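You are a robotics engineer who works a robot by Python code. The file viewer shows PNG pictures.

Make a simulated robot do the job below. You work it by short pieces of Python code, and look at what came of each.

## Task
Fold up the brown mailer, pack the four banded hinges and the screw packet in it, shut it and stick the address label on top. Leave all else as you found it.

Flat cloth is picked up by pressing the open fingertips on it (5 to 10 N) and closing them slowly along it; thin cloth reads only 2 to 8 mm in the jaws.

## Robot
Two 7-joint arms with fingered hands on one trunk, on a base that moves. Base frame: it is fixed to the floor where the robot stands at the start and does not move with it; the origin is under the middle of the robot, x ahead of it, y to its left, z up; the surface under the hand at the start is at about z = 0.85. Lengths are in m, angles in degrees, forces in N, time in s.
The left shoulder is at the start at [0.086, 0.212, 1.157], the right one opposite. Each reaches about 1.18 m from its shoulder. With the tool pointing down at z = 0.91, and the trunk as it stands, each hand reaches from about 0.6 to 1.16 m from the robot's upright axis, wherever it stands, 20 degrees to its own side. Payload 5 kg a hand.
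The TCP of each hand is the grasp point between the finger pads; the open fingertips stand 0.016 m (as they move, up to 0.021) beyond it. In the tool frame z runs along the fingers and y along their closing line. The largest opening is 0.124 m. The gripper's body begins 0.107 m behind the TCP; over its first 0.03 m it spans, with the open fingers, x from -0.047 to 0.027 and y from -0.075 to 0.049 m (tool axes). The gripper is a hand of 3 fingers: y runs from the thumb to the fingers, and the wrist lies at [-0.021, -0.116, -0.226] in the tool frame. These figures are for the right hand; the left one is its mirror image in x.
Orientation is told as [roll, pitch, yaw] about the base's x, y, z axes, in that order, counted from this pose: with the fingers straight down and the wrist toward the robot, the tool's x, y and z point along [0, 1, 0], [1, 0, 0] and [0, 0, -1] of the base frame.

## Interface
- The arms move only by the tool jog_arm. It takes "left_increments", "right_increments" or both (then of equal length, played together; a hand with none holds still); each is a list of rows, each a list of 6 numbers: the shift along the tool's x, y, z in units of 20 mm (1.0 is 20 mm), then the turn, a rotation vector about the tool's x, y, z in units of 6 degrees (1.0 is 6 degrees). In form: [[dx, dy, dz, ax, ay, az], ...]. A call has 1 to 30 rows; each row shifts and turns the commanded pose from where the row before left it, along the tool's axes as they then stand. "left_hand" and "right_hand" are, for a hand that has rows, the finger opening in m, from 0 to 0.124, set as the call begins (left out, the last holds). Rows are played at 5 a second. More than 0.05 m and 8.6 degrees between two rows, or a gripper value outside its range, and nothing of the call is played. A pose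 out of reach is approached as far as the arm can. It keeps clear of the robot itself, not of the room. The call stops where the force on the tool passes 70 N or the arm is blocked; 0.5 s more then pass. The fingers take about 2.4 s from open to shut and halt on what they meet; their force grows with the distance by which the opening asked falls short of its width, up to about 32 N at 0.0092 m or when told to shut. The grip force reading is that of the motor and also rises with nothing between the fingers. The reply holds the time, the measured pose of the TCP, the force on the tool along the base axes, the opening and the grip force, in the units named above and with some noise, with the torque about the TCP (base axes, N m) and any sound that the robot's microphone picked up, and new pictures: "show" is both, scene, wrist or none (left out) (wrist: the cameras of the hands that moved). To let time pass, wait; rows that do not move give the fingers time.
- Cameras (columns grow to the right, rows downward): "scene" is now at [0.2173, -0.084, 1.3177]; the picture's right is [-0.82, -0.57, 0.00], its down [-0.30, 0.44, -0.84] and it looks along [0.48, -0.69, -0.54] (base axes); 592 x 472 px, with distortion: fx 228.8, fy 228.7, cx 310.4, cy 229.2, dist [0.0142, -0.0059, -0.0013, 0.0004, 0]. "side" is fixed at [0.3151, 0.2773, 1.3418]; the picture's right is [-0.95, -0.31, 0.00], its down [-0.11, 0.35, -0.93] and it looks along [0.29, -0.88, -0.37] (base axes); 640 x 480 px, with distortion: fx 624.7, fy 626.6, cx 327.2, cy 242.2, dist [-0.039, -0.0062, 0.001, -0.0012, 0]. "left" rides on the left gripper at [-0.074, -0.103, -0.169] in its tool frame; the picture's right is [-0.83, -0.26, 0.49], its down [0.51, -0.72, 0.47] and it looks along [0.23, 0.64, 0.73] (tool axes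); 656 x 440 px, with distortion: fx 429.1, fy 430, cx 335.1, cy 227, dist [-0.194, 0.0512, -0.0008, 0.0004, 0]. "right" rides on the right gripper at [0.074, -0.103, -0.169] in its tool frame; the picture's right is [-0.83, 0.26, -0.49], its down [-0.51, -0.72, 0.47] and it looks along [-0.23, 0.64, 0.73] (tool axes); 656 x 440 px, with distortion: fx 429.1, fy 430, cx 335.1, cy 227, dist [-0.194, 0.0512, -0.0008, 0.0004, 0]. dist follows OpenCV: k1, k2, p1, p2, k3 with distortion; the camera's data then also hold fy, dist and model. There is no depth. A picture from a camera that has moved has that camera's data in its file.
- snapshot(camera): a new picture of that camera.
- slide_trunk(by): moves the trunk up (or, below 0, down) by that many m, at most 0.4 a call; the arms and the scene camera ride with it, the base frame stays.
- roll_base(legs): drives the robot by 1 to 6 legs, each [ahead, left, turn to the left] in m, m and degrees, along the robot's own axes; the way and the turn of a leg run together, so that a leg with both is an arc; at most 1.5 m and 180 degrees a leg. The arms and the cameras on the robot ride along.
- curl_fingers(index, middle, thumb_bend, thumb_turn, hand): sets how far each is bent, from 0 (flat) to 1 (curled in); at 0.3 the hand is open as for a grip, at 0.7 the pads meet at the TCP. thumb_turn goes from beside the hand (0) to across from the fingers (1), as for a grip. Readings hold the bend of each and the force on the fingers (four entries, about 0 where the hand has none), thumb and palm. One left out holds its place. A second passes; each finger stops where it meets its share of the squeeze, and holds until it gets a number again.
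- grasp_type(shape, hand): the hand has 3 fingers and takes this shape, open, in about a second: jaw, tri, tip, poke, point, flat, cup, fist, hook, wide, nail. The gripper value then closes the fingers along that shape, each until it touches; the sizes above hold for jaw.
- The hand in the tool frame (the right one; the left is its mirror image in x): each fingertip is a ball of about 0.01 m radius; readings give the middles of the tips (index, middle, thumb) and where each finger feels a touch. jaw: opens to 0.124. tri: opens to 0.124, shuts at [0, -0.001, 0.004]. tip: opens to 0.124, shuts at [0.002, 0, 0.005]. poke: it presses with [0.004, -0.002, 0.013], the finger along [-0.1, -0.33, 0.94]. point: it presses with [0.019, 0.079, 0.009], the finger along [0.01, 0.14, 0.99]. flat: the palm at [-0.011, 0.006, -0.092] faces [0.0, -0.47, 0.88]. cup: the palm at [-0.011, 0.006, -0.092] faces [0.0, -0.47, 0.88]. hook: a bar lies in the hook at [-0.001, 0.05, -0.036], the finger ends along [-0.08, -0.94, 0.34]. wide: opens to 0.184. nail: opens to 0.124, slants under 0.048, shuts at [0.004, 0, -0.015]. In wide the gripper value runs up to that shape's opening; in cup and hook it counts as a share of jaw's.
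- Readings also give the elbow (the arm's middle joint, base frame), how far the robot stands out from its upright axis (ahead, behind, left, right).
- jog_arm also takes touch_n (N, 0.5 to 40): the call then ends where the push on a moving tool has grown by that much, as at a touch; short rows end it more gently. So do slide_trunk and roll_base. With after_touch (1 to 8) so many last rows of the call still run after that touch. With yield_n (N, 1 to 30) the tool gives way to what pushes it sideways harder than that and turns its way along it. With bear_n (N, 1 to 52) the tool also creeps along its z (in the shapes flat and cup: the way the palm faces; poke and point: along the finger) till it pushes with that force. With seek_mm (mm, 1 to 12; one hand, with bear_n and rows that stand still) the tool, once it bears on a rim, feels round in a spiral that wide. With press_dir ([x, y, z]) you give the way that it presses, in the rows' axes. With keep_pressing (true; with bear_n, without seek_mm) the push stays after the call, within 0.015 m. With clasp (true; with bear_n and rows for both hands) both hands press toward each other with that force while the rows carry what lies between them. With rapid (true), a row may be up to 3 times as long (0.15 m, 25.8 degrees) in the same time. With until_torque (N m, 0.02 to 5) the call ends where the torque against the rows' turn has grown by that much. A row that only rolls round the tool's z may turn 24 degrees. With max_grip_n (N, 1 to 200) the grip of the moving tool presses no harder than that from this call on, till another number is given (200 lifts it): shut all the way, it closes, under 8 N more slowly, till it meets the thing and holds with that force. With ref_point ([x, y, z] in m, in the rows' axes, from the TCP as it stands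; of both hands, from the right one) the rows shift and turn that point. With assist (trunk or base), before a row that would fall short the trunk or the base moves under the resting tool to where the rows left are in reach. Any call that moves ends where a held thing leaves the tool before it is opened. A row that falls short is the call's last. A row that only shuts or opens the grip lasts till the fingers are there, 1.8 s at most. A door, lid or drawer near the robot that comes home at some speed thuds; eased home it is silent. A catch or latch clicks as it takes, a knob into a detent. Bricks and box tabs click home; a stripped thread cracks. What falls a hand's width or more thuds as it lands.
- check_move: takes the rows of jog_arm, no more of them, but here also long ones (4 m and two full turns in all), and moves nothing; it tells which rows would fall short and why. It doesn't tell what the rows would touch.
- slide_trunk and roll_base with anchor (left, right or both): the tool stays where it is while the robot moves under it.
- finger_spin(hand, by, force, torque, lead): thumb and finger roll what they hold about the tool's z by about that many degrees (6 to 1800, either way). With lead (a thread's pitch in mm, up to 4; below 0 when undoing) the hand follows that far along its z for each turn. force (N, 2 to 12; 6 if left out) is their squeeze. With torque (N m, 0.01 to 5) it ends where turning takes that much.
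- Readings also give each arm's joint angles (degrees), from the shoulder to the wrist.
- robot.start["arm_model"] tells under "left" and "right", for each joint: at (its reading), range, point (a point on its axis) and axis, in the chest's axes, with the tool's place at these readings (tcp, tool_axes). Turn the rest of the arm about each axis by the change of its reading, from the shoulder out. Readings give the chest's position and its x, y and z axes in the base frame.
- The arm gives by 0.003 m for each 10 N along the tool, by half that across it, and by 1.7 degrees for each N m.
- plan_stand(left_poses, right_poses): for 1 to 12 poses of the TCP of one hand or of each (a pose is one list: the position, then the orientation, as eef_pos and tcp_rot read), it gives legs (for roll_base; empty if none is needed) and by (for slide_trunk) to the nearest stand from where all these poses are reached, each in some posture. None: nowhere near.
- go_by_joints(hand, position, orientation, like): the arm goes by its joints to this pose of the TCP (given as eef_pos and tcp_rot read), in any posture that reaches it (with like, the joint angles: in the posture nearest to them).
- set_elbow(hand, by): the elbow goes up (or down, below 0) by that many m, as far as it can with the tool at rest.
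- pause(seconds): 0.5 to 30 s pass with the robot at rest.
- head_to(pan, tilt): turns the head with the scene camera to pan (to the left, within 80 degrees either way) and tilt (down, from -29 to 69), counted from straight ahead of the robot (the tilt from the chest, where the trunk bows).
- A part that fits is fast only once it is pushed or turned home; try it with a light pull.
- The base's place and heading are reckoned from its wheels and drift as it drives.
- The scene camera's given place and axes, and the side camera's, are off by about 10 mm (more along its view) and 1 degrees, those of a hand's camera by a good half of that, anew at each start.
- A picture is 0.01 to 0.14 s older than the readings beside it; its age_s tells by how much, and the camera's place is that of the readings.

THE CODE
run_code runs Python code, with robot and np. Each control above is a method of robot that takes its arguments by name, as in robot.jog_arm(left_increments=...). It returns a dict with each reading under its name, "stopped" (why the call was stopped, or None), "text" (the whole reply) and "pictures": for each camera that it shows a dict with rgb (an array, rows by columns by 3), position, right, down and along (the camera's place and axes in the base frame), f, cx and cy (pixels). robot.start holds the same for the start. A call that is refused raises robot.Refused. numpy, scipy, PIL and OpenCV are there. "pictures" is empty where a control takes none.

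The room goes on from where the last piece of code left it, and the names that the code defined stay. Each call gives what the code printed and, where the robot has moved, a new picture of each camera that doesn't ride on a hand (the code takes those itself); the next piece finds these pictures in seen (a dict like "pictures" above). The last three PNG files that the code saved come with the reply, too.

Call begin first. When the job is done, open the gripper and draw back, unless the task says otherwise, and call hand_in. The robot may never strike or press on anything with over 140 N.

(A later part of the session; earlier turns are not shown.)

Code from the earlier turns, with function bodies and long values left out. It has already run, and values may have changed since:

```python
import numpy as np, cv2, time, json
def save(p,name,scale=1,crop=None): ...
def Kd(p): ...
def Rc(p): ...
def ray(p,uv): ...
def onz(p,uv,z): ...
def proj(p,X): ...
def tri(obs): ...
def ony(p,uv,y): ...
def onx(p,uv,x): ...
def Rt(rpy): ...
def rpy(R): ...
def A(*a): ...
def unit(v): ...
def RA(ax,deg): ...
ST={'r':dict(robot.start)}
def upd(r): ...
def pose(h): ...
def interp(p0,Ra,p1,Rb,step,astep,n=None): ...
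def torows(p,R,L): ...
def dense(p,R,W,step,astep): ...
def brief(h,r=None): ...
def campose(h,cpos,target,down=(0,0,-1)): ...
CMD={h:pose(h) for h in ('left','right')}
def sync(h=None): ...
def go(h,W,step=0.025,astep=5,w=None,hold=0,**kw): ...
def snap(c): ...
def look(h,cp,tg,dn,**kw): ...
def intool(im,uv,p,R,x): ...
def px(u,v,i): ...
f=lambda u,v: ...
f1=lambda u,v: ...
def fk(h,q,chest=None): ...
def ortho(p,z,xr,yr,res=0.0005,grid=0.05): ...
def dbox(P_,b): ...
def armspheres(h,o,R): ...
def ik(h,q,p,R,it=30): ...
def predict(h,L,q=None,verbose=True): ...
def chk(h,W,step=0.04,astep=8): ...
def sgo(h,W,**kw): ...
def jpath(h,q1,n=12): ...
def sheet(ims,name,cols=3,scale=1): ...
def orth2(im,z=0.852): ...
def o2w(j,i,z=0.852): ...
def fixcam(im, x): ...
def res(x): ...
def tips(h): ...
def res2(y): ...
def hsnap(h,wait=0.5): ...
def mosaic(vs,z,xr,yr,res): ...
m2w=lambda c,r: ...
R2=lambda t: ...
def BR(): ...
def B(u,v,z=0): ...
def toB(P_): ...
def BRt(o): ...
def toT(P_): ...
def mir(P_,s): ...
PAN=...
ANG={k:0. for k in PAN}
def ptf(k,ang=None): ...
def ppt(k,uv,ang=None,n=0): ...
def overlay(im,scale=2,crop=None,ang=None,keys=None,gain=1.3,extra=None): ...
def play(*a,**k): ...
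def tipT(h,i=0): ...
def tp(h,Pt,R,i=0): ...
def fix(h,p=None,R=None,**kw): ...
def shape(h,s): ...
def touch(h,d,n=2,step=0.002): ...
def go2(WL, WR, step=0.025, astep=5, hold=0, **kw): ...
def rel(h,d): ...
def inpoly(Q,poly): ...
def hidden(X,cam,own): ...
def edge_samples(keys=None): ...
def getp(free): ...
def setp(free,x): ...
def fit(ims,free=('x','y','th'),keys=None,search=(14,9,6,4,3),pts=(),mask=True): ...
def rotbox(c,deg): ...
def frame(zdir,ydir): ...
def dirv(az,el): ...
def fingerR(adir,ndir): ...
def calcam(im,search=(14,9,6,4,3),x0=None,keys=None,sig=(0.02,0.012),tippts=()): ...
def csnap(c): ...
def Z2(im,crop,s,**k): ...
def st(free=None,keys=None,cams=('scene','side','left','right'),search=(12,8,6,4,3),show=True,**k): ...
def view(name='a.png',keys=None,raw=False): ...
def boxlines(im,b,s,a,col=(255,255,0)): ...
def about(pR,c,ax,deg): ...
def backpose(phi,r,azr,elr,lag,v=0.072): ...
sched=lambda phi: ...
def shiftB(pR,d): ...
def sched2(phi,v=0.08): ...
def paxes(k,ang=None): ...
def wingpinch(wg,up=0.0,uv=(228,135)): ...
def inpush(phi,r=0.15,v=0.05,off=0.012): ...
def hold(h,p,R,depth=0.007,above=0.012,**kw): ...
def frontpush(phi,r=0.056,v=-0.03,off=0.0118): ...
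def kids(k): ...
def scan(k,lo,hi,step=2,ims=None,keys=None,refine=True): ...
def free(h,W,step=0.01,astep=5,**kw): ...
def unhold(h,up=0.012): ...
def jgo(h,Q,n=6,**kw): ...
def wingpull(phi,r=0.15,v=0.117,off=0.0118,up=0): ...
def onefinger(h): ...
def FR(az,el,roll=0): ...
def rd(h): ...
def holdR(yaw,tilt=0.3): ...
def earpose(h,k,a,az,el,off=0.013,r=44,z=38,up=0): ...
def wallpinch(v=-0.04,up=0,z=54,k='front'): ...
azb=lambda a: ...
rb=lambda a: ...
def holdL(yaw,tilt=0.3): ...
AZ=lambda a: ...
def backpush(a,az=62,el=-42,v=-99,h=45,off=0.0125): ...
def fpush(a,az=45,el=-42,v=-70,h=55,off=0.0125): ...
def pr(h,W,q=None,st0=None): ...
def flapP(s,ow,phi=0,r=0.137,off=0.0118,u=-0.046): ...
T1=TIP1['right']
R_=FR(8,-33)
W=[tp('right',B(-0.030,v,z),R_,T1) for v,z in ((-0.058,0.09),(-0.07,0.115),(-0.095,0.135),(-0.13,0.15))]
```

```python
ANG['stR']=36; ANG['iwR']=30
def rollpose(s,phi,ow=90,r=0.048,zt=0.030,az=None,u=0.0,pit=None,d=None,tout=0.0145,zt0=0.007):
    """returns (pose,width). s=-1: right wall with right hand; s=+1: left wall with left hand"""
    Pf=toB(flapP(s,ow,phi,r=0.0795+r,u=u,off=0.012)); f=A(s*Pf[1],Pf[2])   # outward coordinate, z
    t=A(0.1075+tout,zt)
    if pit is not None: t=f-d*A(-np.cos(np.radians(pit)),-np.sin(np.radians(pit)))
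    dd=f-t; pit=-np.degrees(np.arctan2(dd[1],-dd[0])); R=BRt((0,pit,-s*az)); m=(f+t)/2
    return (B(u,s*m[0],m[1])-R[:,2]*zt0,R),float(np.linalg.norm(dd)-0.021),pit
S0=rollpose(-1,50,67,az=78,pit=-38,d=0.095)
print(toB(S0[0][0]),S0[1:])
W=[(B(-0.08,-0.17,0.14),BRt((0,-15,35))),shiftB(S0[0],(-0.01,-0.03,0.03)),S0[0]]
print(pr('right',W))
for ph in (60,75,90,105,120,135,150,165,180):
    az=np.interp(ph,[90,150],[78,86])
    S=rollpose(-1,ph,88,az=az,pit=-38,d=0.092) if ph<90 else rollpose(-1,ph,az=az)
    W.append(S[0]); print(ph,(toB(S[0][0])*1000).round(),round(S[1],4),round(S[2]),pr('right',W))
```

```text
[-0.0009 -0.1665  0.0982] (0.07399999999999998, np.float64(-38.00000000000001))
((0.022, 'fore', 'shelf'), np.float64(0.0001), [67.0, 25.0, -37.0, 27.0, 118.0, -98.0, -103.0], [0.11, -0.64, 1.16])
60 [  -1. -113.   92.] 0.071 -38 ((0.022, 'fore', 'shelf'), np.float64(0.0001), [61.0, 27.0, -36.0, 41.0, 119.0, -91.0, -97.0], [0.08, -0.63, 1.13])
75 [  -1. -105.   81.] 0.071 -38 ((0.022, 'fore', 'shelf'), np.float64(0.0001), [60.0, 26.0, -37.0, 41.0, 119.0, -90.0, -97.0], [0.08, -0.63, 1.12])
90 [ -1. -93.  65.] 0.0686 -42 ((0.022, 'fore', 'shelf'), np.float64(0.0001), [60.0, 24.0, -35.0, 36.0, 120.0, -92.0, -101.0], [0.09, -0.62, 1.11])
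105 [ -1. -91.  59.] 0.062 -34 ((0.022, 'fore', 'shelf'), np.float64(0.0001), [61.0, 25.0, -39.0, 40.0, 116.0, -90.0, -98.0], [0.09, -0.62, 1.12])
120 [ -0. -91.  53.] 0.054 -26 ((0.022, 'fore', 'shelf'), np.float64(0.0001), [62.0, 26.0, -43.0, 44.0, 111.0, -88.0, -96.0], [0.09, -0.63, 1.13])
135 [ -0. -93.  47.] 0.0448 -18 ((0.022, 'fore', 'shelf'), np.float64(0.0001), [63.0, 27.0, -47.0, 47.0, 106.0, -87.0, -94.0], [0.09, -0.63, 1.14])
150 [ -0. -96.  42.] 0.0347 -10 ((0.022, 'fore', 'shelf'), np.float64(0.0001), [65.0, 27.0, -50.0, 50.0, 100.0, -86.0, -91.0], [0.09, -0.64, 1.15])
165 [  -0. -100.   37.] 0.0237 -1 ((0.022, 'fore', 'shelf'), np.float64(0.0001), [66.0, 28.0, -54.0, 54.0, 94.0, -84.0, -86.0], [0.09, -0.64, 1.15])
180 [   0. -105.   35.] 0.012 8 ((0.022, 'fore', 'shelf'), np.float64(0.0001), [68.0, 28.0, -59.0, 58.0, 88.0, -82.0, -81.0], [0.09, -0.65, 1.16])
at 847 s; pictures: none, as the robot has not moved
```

```python
go('right',[shiftB(CMD['right'],(0,0,0.02))],quiet=True)
shape('right','jaw')
go('right',[rel('right',(0,0,0))],w=0.074,hold=5,quiet=True,max_grip_n=8)
print(ST['r']['right_fingertips'])
W=[(B(-0.06,-0.16,0.16),BRt((0,-12,35))),(B(-0.02,-0.18,0.14),BRt((0,-28,65))),shiftB(S0[0],(0,-0.015,0.01))]
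sgo('right',W,step=0.02,hold=1,quiet=True); fix('right',*S0[0]); brief('right')
print((toB(tips('right'))*1000).round()); st()
```

```text
right jaw [[0.0082, 0.0713, 0.0047], [-0.0154, 0.0718, 0.0046], [0.0, -0.0721, 0.0021]]
[[0.0079, 0.0458, 0.0048], [-0.0146, 0.0471, 0.0048], [-0.0003, -0.0479, 0.0043]]
  pred right clear (0.039, 'fore', 'shelf') ikerr 0.0002 q [  69.   25.  -37.   23.  117. -100. -104.] elb [ 0.12 -0.64  1.18]
right pos [0.5185, -0.6952, 0.9503] rot [0.0, -37.4, 64.4] F [0.5, 0.7, 0.8] w 0.0744 ff [0.0, 0.0, 0.1, 0.0, 0.0, 0.1] elb [0.1073, -0.6336, 1.1586] q [66.4, 25.0, -33.9, 27.9, 114.5, -98.0, -102.2] 
[[  -1. -125.  122.]
 [  21. -128.  123.]
 [  -8. -199.   66.]]
at 857 s; pictures: scene, side, a.png
```

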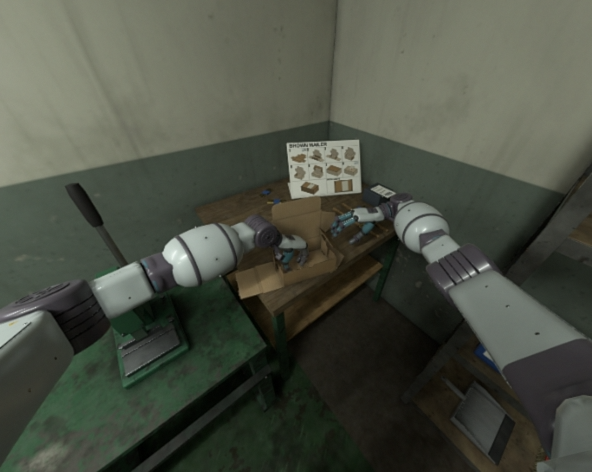

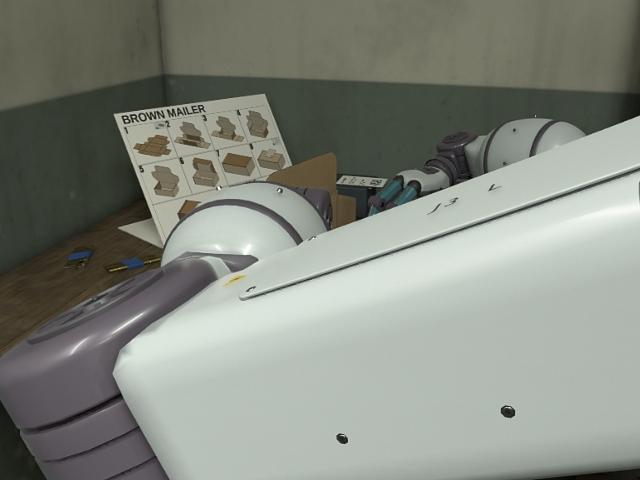

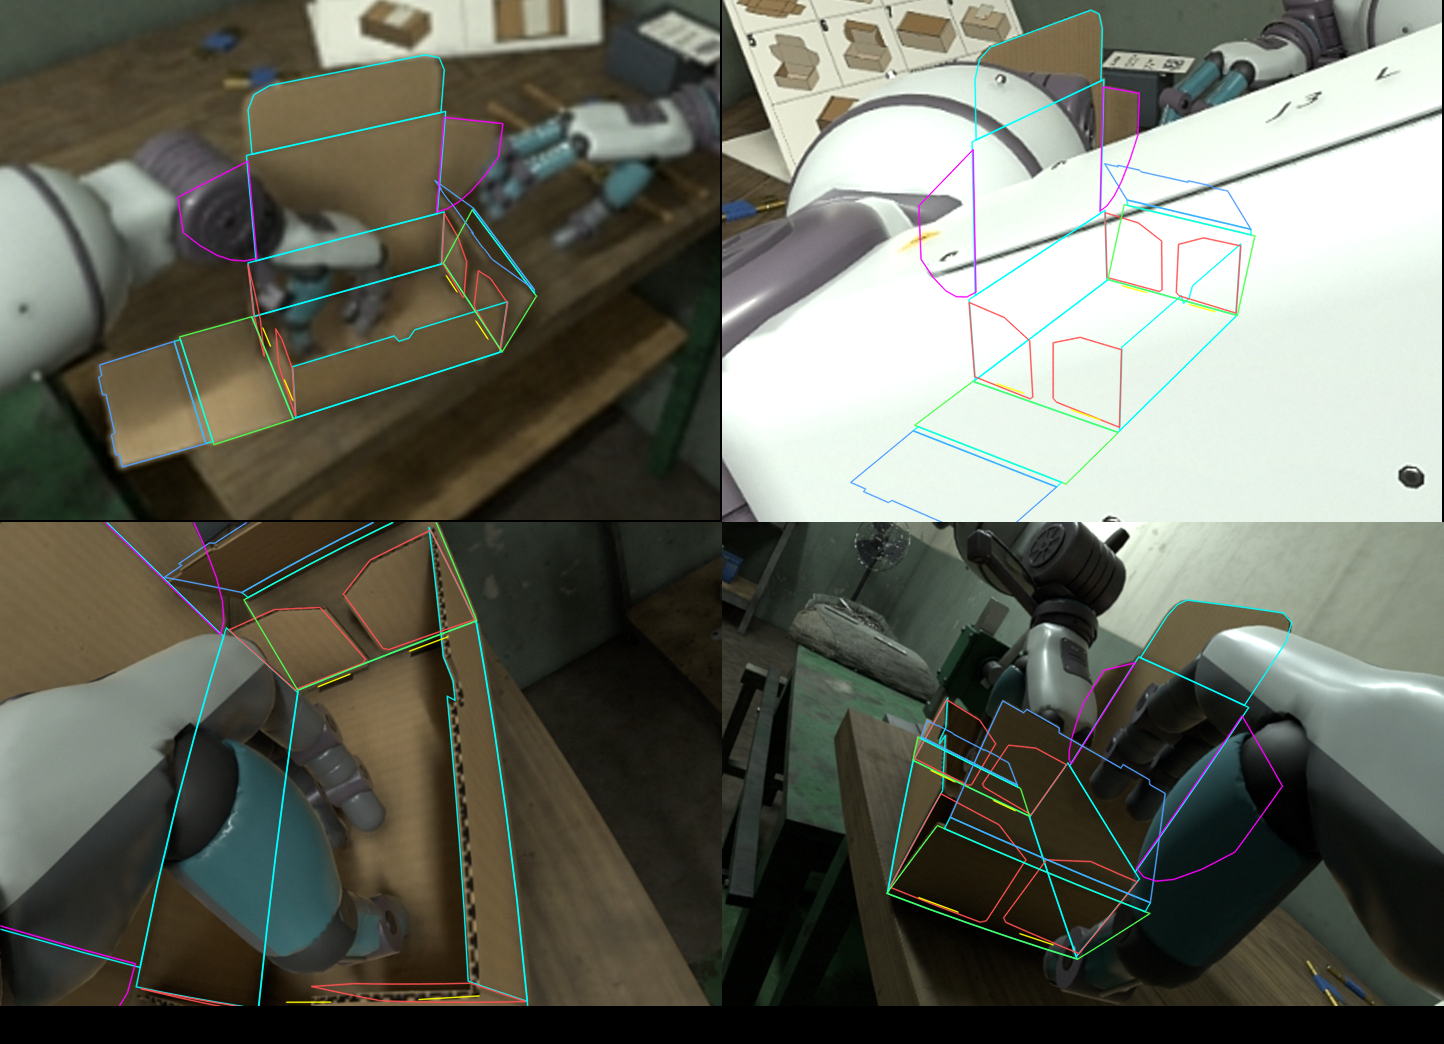

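```python
def rstep(h,S,**k):
    w=S[1]
    r=go(h,[S[0]],step=0.005,astep=3,w=w,hold=1,quiet=True,**k)
    o='left' if h=='right' else 'right'
    print('w %.3f/%.3f'%(w,r[h+'_grip_width']),r[h+'_force'],r[h+'_finger forces'],'oth',r[o+'_force'],(toB(tips(h))[[0,2]]*1000).round().tolist(),r['stopped'],[l for l in r['text'].split('\n') if 'sound' in l.lower() or 'heard' in l.lower() or 'click' in l.lower()])
    return r
for ph,ow in ((66,70),(72,80),(80,87)):
    S=rollpose(-1,ph,ow,az=78,pit=-38,d=0.095,zt0=0.005); r=rstep('right',(S[0],0.074))
for ph in (95,108,121,135):
    S=rollpose(-1,ph,az=np.interp(ph,[90,150],[78,86]),zt0=0.005); r=rstep('right',S)
    if r['stopped'] or max(r['right_finger forces'])>9: break
ANG['owR']=88; ANG['stR']=75; ANG['iwR']=60
st(['owR','iwR'],['owR','stR','iwR'],search=(8,5,3))
```

```text
w 0.074/0.074 [-0.5, -0.2, 0.0] [0.0, 0.0, 0.0, 0.0, 0.1, 0.1] oth [0.5, 0.2, 11.8] [[-1.0, -106.0, 115.0], [-8.0, -180.0, 59.0]] None []
w 0.074/0.075 [-0.5, 0.7, 0.9] [0.5, 0.1, 0.0, 0.0, 0.1, 0.0] oth [-0.3, 0.4, 12.1] [[-1.0, -80.0, 108.0], [-9.0, -156.0, 51.0]] None []
w 0.074/0.075 [-0.1, -0.2, -0.2] [0.0, 0.8, 0.1, 0.0, 0.1, 0.0] oth [-0.8, 0.8, 12.0] [[-1.0, -64.0, 98.0], [-8.0, -138.0, 42.0]] None []
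w 0.067/0.066 [0.6, -0.8, 0.9] [0.0, 0.9, 0.0, 0.1, 0.1, 0.0] oth [1.4, 0.2, 11.3] [[-3.0, -54.0, 83.0], [-7.0, -122.0, 29.0]] None []
w 0.060/0.060 [-0.1, 0.1, 0.8] [0.0, 1.4, 0.1, 0.1, 0.0, 0.1] oth [0.5, 0.1, 12.2] [[-2.0, -53.0, 69.0], [-5.0, -121.0, 29.0]] None []
w 0.053/0.052 [0.1, -0.4, 2.5] [0.0, 1.7, 0.1, 0.0, 0.1, 0.0] oth [0.1, 0.7, 11.9] [[-5.0, -55.0, 59.0], [-6.0, -122.0, 30.0]] None []
w 0.045/0.044 [1.1, 1.9, 1.3] [1.0, 1.6, 0.0, 0.1, 0.0, 0.1] oth [-0.9, 0.0, 11.4] [[-6.0, -58.0, 48.0], [-5.0, -118.0, 32.0]] None []
fit n 182 med 0.73 {'owR': 91.6, 'iwR': 56.2} inT [-53.1  60.9]
at 865 s; pictures: scene, side, a.png
```

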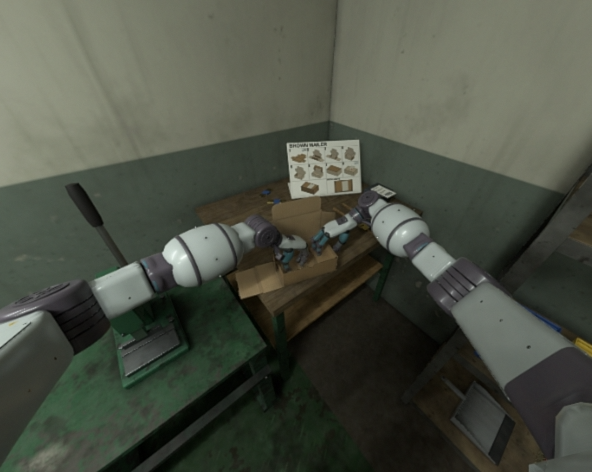

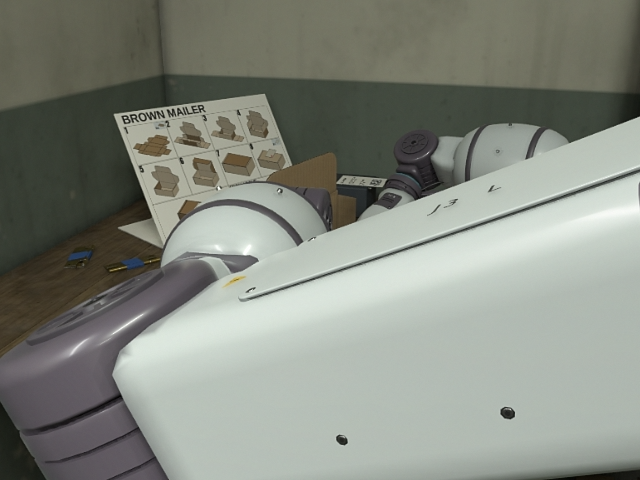

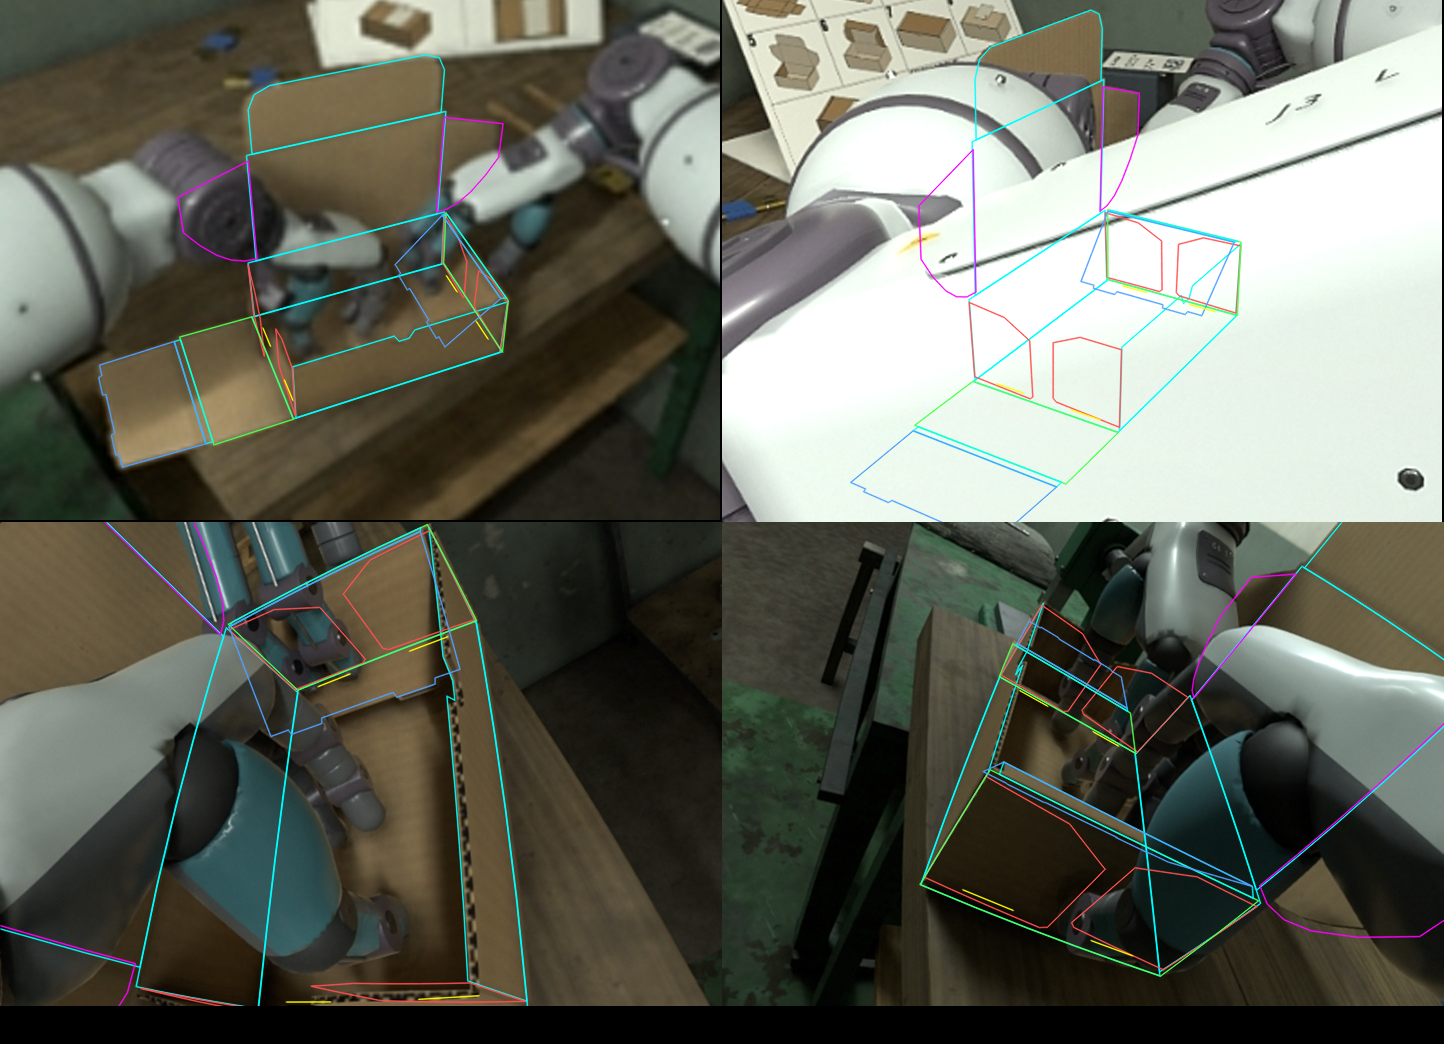

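```python
for ph in (147,158,168,176):
    S=rollpose(-1,ph,az=np.interp(ph,[90,150],[78,86]),zt0=0.005,tout=0.0135); r=rstep('right',S,max_grip_n=12)
    if r['stopped'] or max(r['right_finger forces'])>9: break
print(r['text'])
ANG['owR']=90; ANG['stR']=88; ANG['iwR']=82
st(['owR','iwR'],['owR','stR','iwR'],search=(6,4,3))
```

```text
w 0.036/0.040 [1.5, 0.9, 1.5] [1.1, 1.3, 0.1, 0.0, 0.1, 0.0] oth [0.4, 0.3, 11.7] [[-7.0, -64.0, 41.0], [-3.0, -118.0, 33.0]] None []
right pos [0.5343, -0.6283, 0.8908] rot [0.4, -9.0, 71.6] F [-0.3, 1.6, 0.1] w 0.0371 ff [1.0, 0.7, 0.0, 0.1, 0.5, 0.0] elb [0.0944, -0.6335, 1.1404] q [64.2, 26.8, -48.2, 51.2, 97.6, -86.2, -89.4] STOP stopped in row 3 (right hand): the held thing left the tool; the commanded pose is now the measured one
   err mm [-1.4  1.6  1.6] deg [ 3.7 -0.8 -0.7]
w 0.028/0.037 [-0.3, 1.6, 0.1] [1.0, 0.7, 0.0, 0.1, 0.5, 0.0] oth [-0.3, -0.2, 1.1] [[-8.0, -68.0, 39.0], [-4.0, -119.0, 33.0]] stopped in row 3 (right hand): the held thing left the tool; the commanded pose is now the measured one []
t: 867.3
left_eef_pos: [0.5675, -0.4955, 0.8679]
left_tcp_rot: [-0.1, -0.2, -83.8]
left_force: [-0.3, -0.2, 1.1]
left_wrist_torque: [-0.01, 0.06, 0.0]
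left_grip_width: 0.0387
left_grip_force: 0.8
left_shape: jaw
left_bend: [0.58, 0.57, 0.57, 1.0]
left_finger forces: [0.5, 0.1, 0.0, 0.0, 0.1, 0.0]
left_fingertips: [[-0.0082, 0.0276, 0.0051], [0.016, 0.0301, 0.0054], [-0.0009, -0.03, 0.0029]]
left_touch: [[-0.0127, 0.0289, 0.0161], -, -]
left_joint angles: [68.5, 25.9, -76.9, 81.5, 64.3, -47.6, -1.9]
left_elbow: [0.4884, 0.0531, 1.1521]
right_eef_pos: [0.5343, -0.6283, 0.8908]
right_tcp_rot: [0.4, -9.0, 71.6]
right_force: [-0.3, 1.6, 0.1]
right_wrist_torque: [0.05, -0.03, 0.01]
right_grip_width: 0.0371
right_grip_force: 6.6
right_shape: jaw
right_bend: [0.59, 0.58, 0.59, 1.0]
right_finger forces: [1.0, 0.7, 0.0, 0.1, 0.5, 0.0]
right_fingertips: [[0.0081, 0.0266, 0.0037], [-0.0157, 0.0292, 0.0036], [0.0007, -0.0241, 0.0018]]
right_touch: [[0.0075, 0.0189, 0.0079], [-0.0175, 0.0202, 0.0085], [0.0019, -0.014, 0.0044]]
right_joint angles: [64.2, 26.8, -48.2, 51.2, 97.6, -86.2, -89.4]
right_elbow: [0.0944, -0.6335, 1.1404]
right joints allow a turn about the tool's z of: [250.0, -80.0]
trunk travel left (down, up): [-0.554, 0.01]
robot x, y, heading: [-0.0501, -0.0981, -28.6]
stands out: [0.869, 0.26, 0.479, 0.494]
chest position: [-0.0579, -0.0928, 1.3733]
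chest axes: [[0.8651, -0.4753, -0.1602], [0.4815, 0.8764, 0.0], [0.1404, -0.0772, 0.9871]]
head pan, tilt: [-8.1, 39.9]
stopped in row 3 (right hand): the held thing left the tool; the commanded pose is now the measured one
fit n 160 med 1.00 {'owR': 90.3, 'iwR': 85.9} inT [-53.1  60.9]
at 867 s; pictures: scene, side, a.png
```

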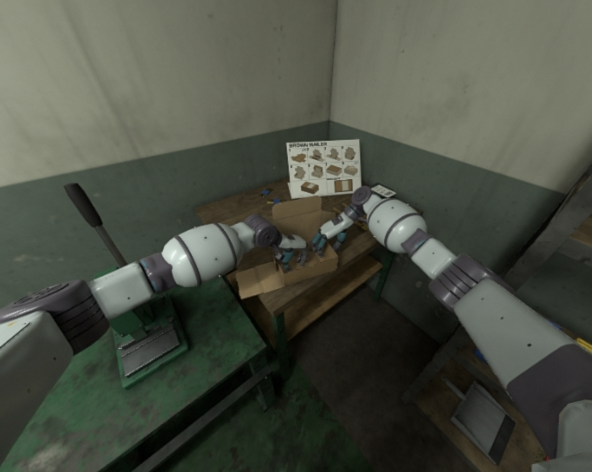

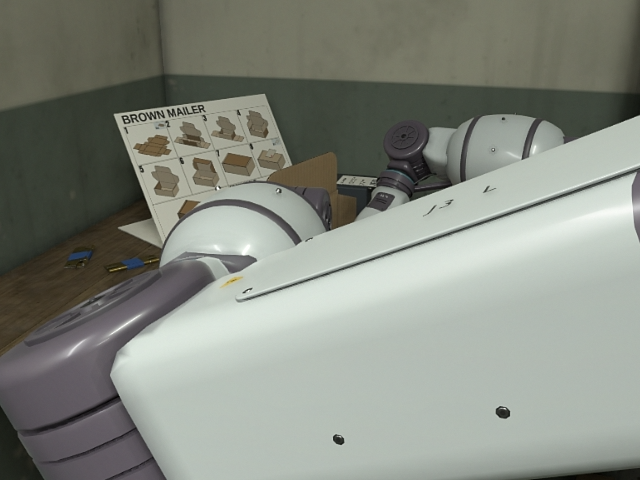

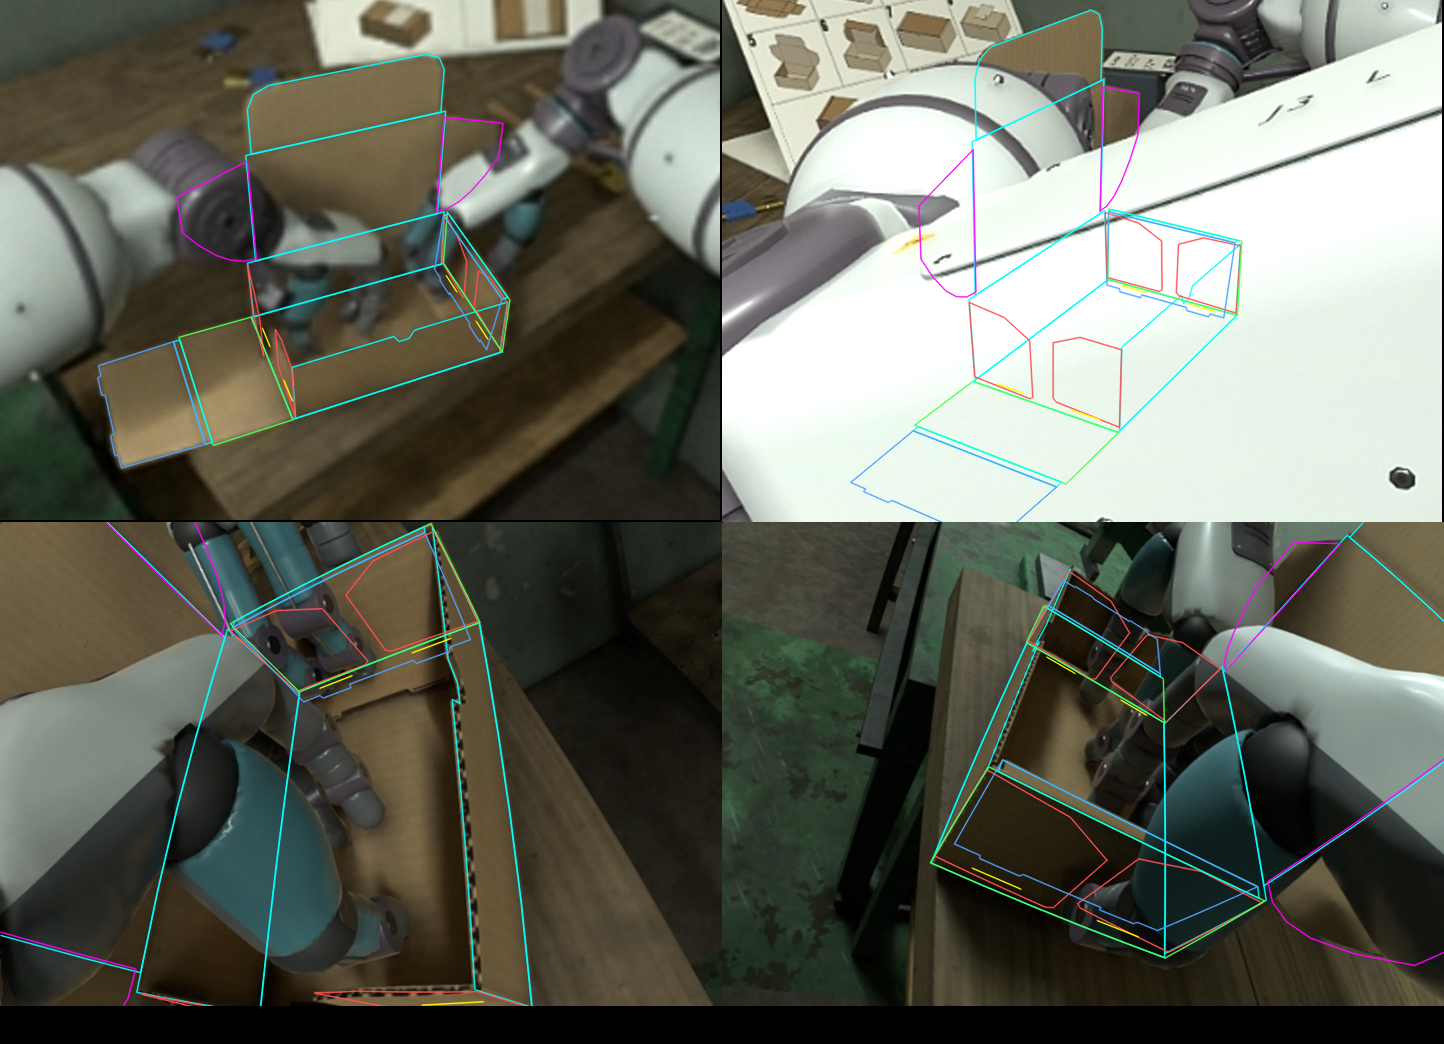

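```python
sync()
go('left',[rel('left',(0,0,-0.007))],step=0.002,hold=2,quiet=True); brief('left')
for ph in (158,168,176):
    S=rollpose(-1,ph,az=86,zt0=0.005,tout=0.0135); r=rstep('right',S,max_grip_n=20)
    if r['stopped'] or max(r['right_finger forces'])>12: break
ANG['owR']=90; ANG['stR']=88; ANG['iwR']=82
st(); view(raw=True)
```

```text
left pos [0.5678, -0.4963, 0.8696] rot [-0.2, -0.4, -83.7] F [0.5, 0.2, 15.4] w 0.042 ff [5.9, 0.2, 0.0, 0.1, 8.8, 0.0] elb [0.4876, 0.0518, 1.1504] q [68.3, 25.6, -76.8, 80.9, 64.6, -47.4, -2.3] 
w 0.028/0.029 [-1.4, -2.0, 1.6] [1.4, 0.5, 0.1, 0.0, 3.1, 0.0] oth [-1.2, 1.9, 14.4] [[-5.0, -72.0, 35.0], [-1.0, -118.0, 32.0]] None []
w 0.020/0.023 [-2.2, 1.2, 3.2] [10.4, 5.7, 0.1, 0.1, 14.8, 0.1] oth [-0.7, 0.8, 12.5] [[-6.0, -79.0, 33.0], [1.0, -117.0, 34.0]] None []
at 871 s; pictures: scene, side, a.png
```

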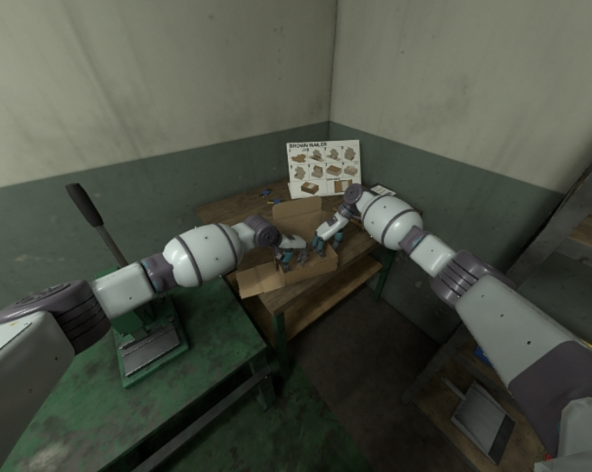

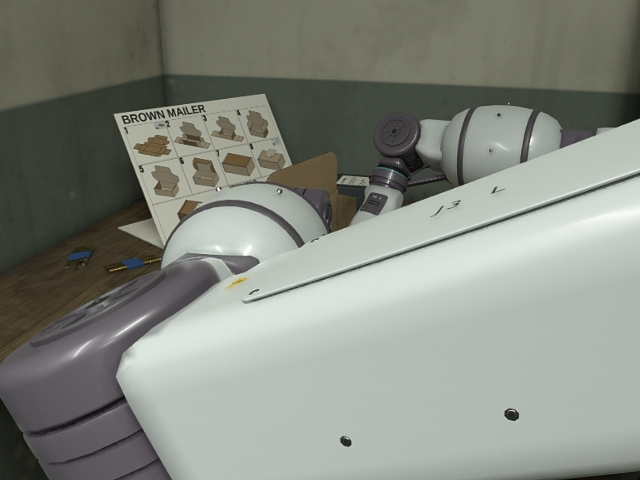

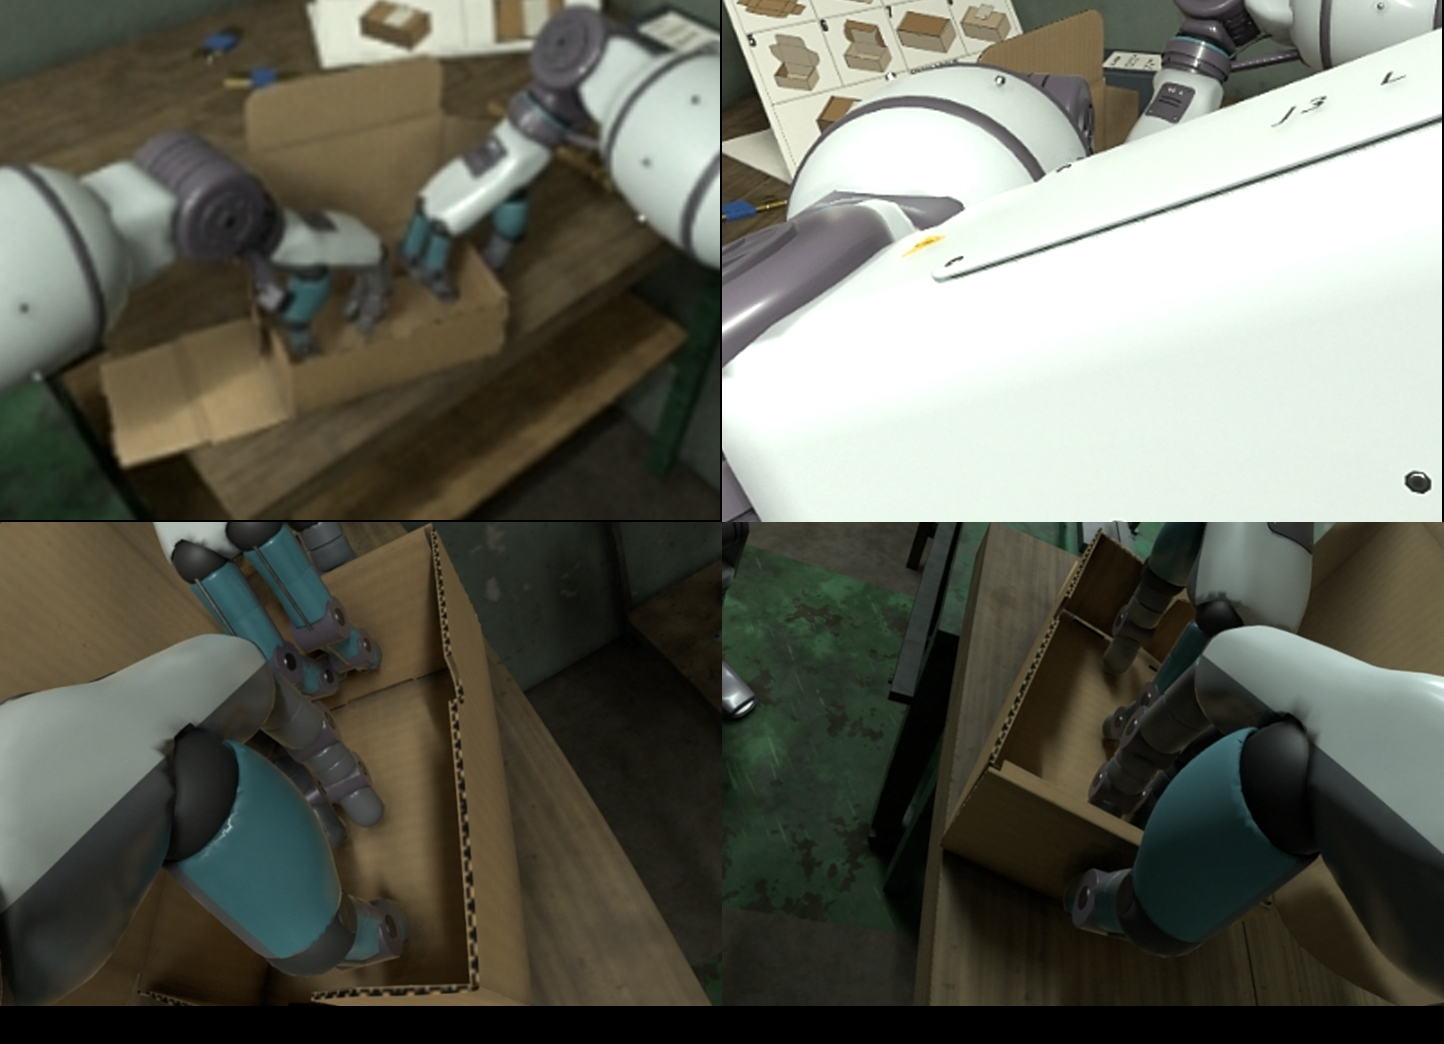

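```python
ANG['stR']=88; ANG['iwR']=76
scan('iwR',66,92,step=1,keys=['iwR'],ims=[IM['left']])
sheet([overlay(IM['left'],4,(230,90,430,210),keys=[]),overlay(IM['left'],4,(230,90,430,210),keys=['iwR','base'])],'a.png',1)
print(ST['r']['right_touch'],ST['r']['right_grip_force'])
```

```text
scan iwR [(76, np.float64(0.054)), (75, np.float64(0.054)), (74, np.float64(0.053)), (73, np.float64(0.053))] fit n 16 med 0.99 {'iwR': 73.5} inT [-53.1  60.9]
[[0.008, 0.0126, 0.0055], [-0.0162, 0.0147, 0.008], [0.0016, -0.0093, 0.0024]] 15.8
at 871 s; pictures: a.png
```

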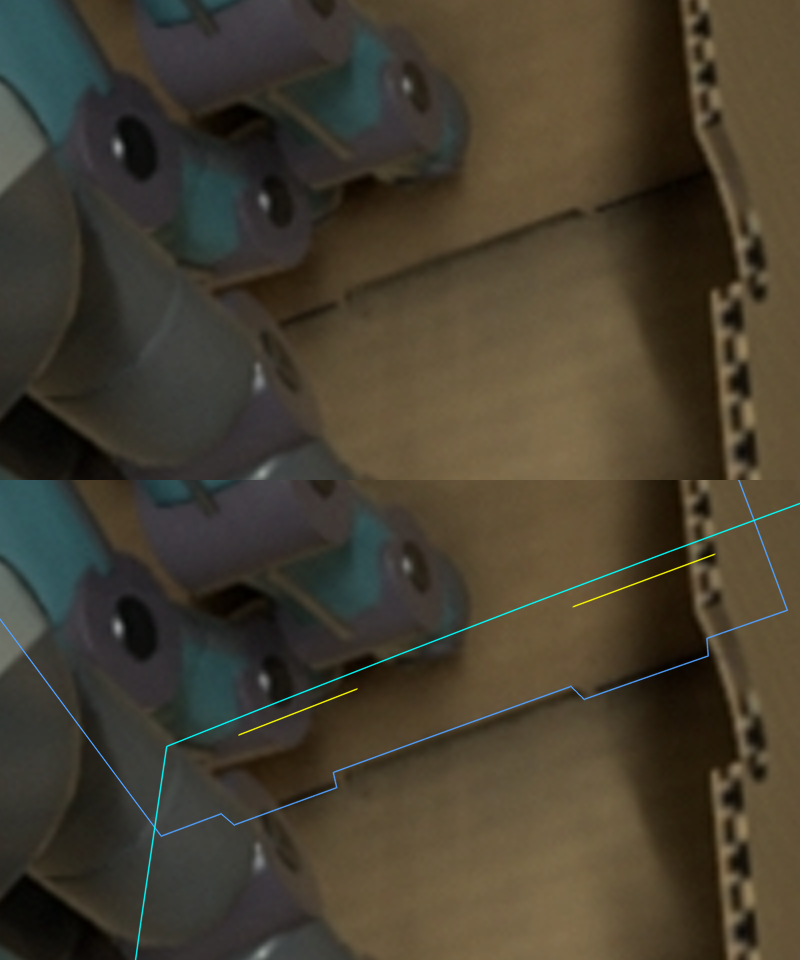

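```python
for ph,w,g in ((172,0.012,26),(176,0.006,200)):
    S=rollpose(-1,ph,az=88,zt0=0.005,tout=0.0135); r=rstep('right',(S[0],w),max_grip_n=g)
    r=go('right',[rel('right',(0,0,0))],hold=4,quiet=True); brief('right')
    print([l for l in r['text'].split('\n') if not l.startswith(('left_','right_','chest','robot','head','trunk','stands','right j'))])
st(); view(raw=True)
```

```text
w 0.012/0.021 [-0.7, 0.8, 7.2] [15.6, 9.3, 0.0, 0.1, 21.8, 0.0] oth [0.5, 1.1, 13.2] [[-6.0, -80.0, 32.0], [-1.0, -118.0, 35.0]] None []
right pos [0.5372, -0.6331, 0.8889] rot [-0.2, 2.6, 74.6] F [-0.8, 1.7, 5.4] w 0.0209 ff [16.7, 7.8, 0.1, 0.0, 21.4, 0.0] elb [0.098, -0.6348, 1.1505] q [66.2, 26.9, -53.2, 55.3, 89.4, -85.4, -86.0] 
['t: 873.5']
w 0.006/0.021 [-2.0, 4.1, 7.4] [21.3, 12.1, 0.0, 0.0, 27.1, 0.1] oth [1.7, -1.6, 12.2] [[-7.0, -82.0, 32.0], [-1.0, -118.0, 36.0]] None []
right pos [0.5372, -0.6331, 0.8891] rot [-0.3, 4.8, 74.8] F [-0.4, 3.4, 7.8] w 0.0202 ff [21.8, 12.1, 0.0, 0.0, 26.5, 0.1] elb [0.0994, -0.6408, 1.1512] q [66.4, 27.2, -54.1, 56.7, 87.7, -85.0, -84.8] 
['t: 875.2']
at 875 s; pictures: scene, side, a.png
```

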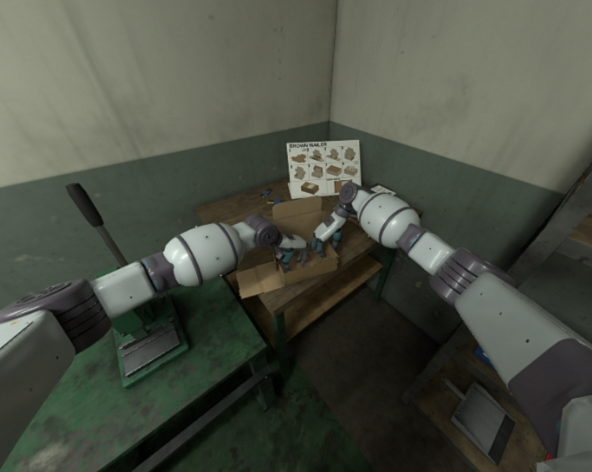

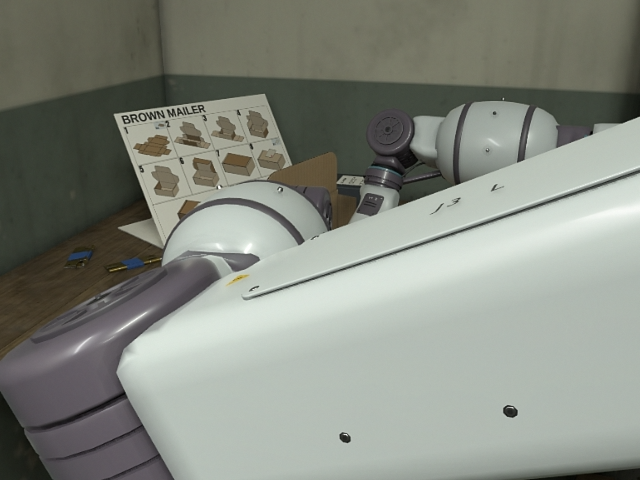

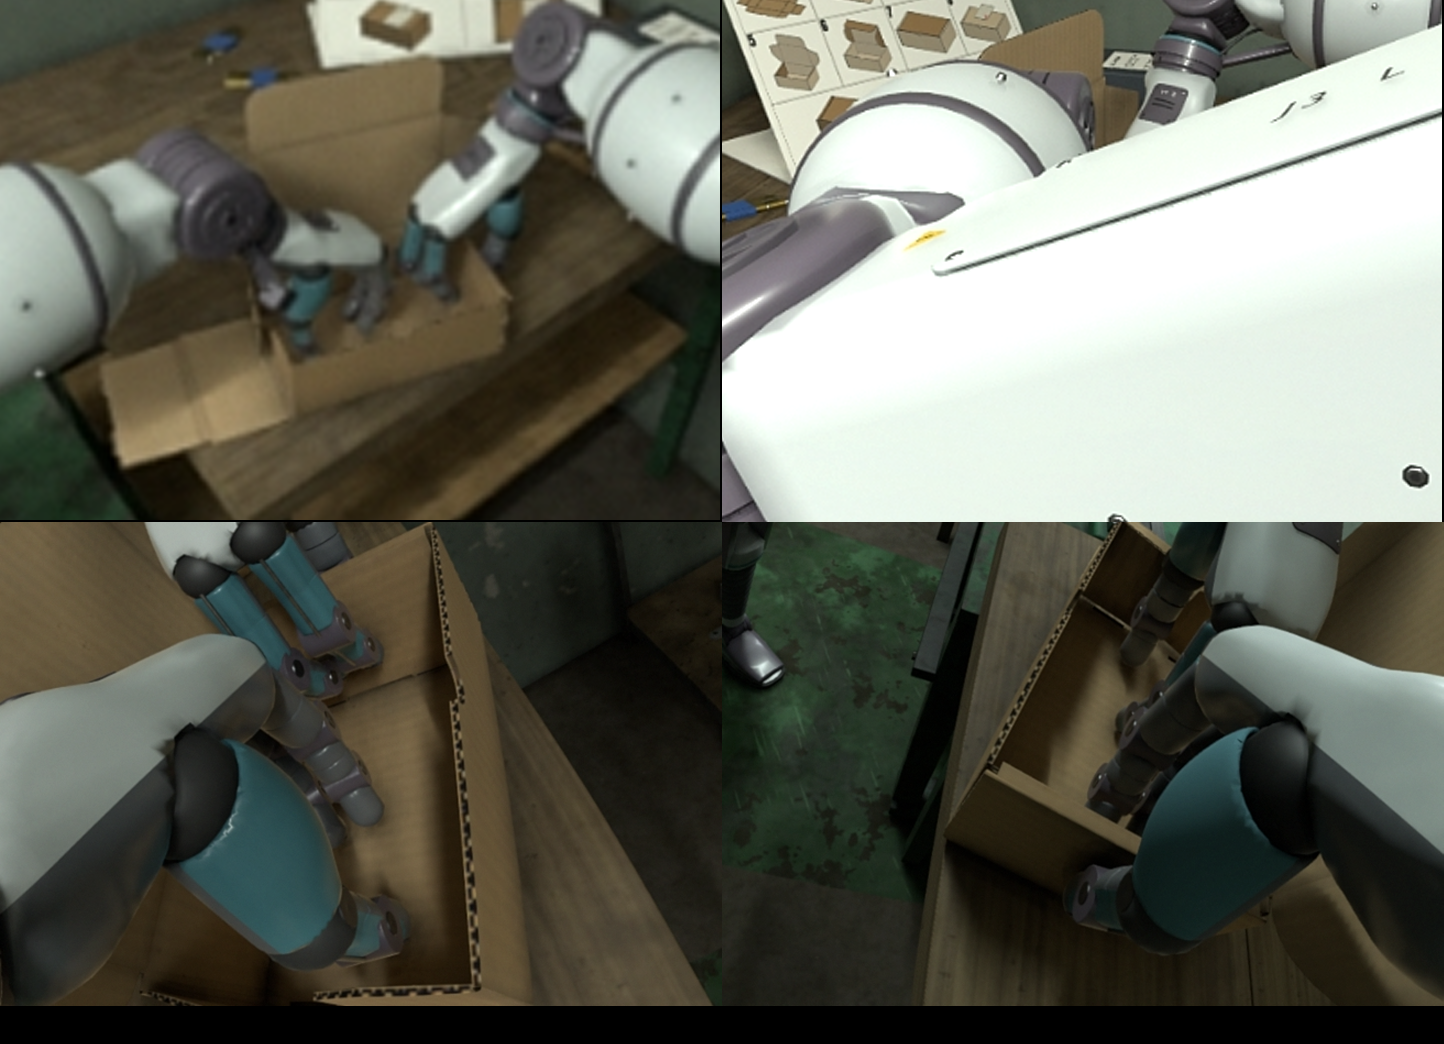

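```python
def crop(im,box,s=5,g=1.8):
    x0,y0,x1,y1=box; c=np.clip(im['rgb'][y0:y1,x0:x1].astype('f4')*g,0,255).astype('u1')
    return cv2.resize(c,None,fx=s,fy=s,interpolation=cv2.INTER_CUBIC)
sheet([crop(IM['right'],(190,190,330,300)),crop(IM['left'],(290,0,430,110)),crop(IM['left'],(280,90,420,200),g=2.2),crop(IM['right'],(330,260,470,370),g=2.5)],'a.png',2)
```

```text
at 875 s; pictures: a.png
```

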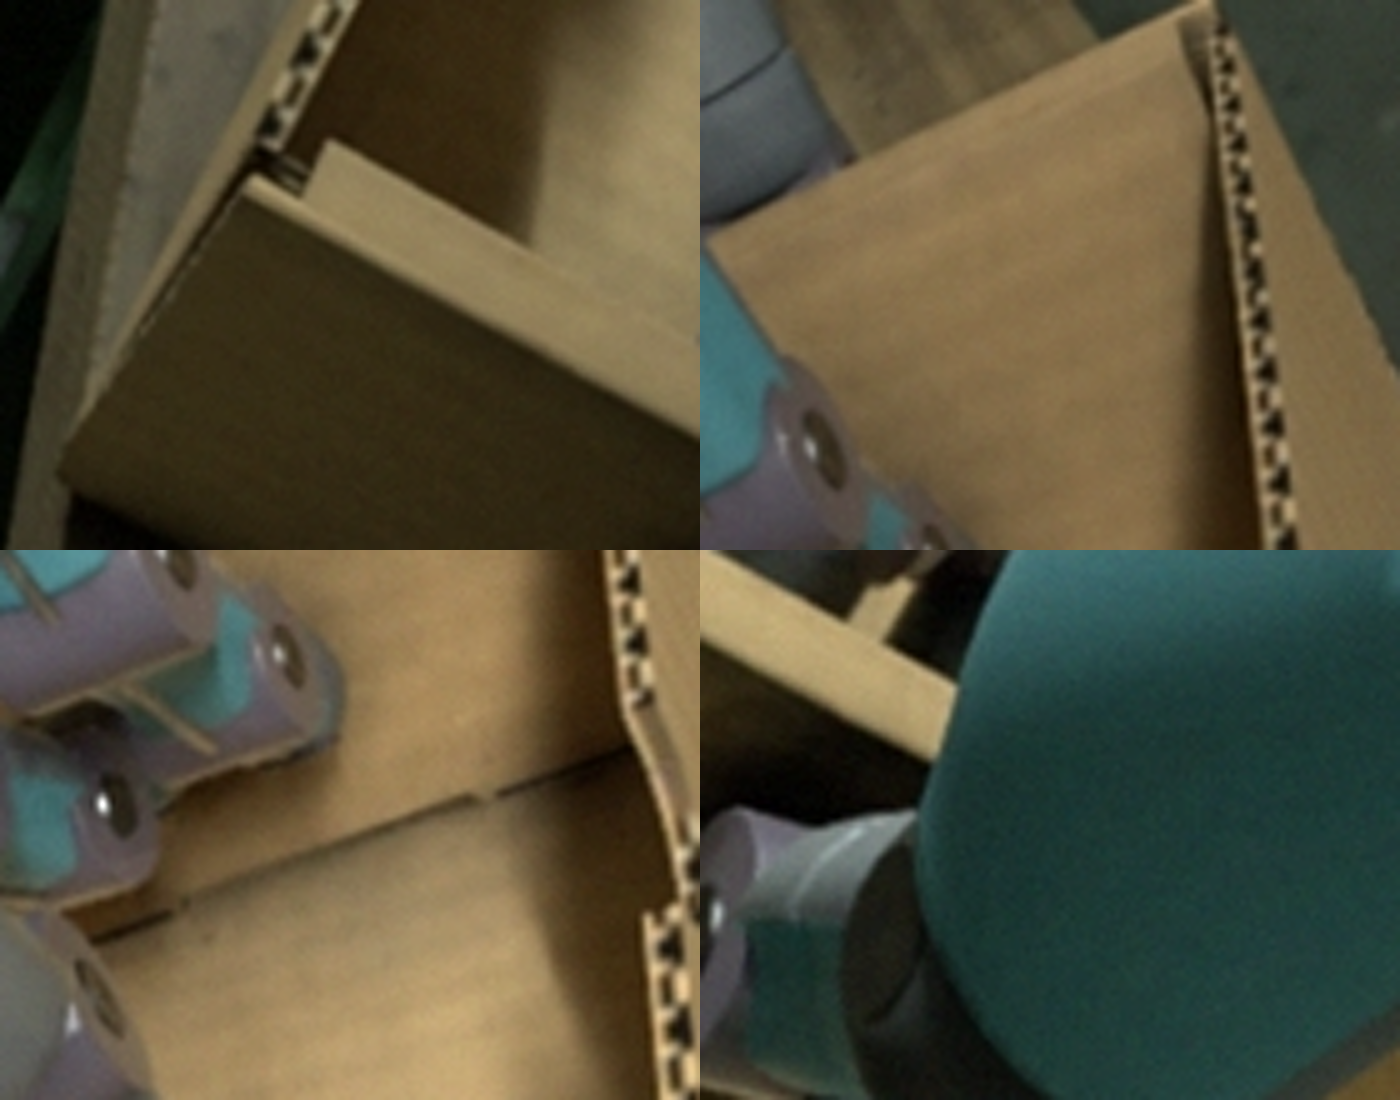

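```python
def dcrop(im,box,lines,s=5,g=1.8):
    c=crop(im,box,s,g).copy()
    for X,col in lines:
        uv=(proj(im,X)-A(box[:2])+0.5)*s
        cv2.polylines(c,[np.round(uv).astype('i4')],False,col,1,cv2.LINE_AA)
    return c
def outline(k,a,n): 
    P_=PAN[k][3]; return ppt(k,P_+[P_[0]],a,n)
T=[]
for st_ in (65,90,115):
    a=dict(ANG,owR=89,stR=st_,iwR=164-st_)
    Ls=[(outline('owR',a,-0.0015),(0,255,0)),(outline('stR',a,-0.0015),(255,0,255)),(outline('iwR',a,-0.0015),(0,200,255))]
    T+= [dcrop(IM['right'],(215,200,295,260),Ls,6),dcrop(IM['left'],(340,0,420,60),Ls,6),dcrop(IM['left'],(290,115,410,190),Ls,4,2.2)]
sheet(T,'a.png',3)
```

```text
at 875 s; pictures: a.png
```

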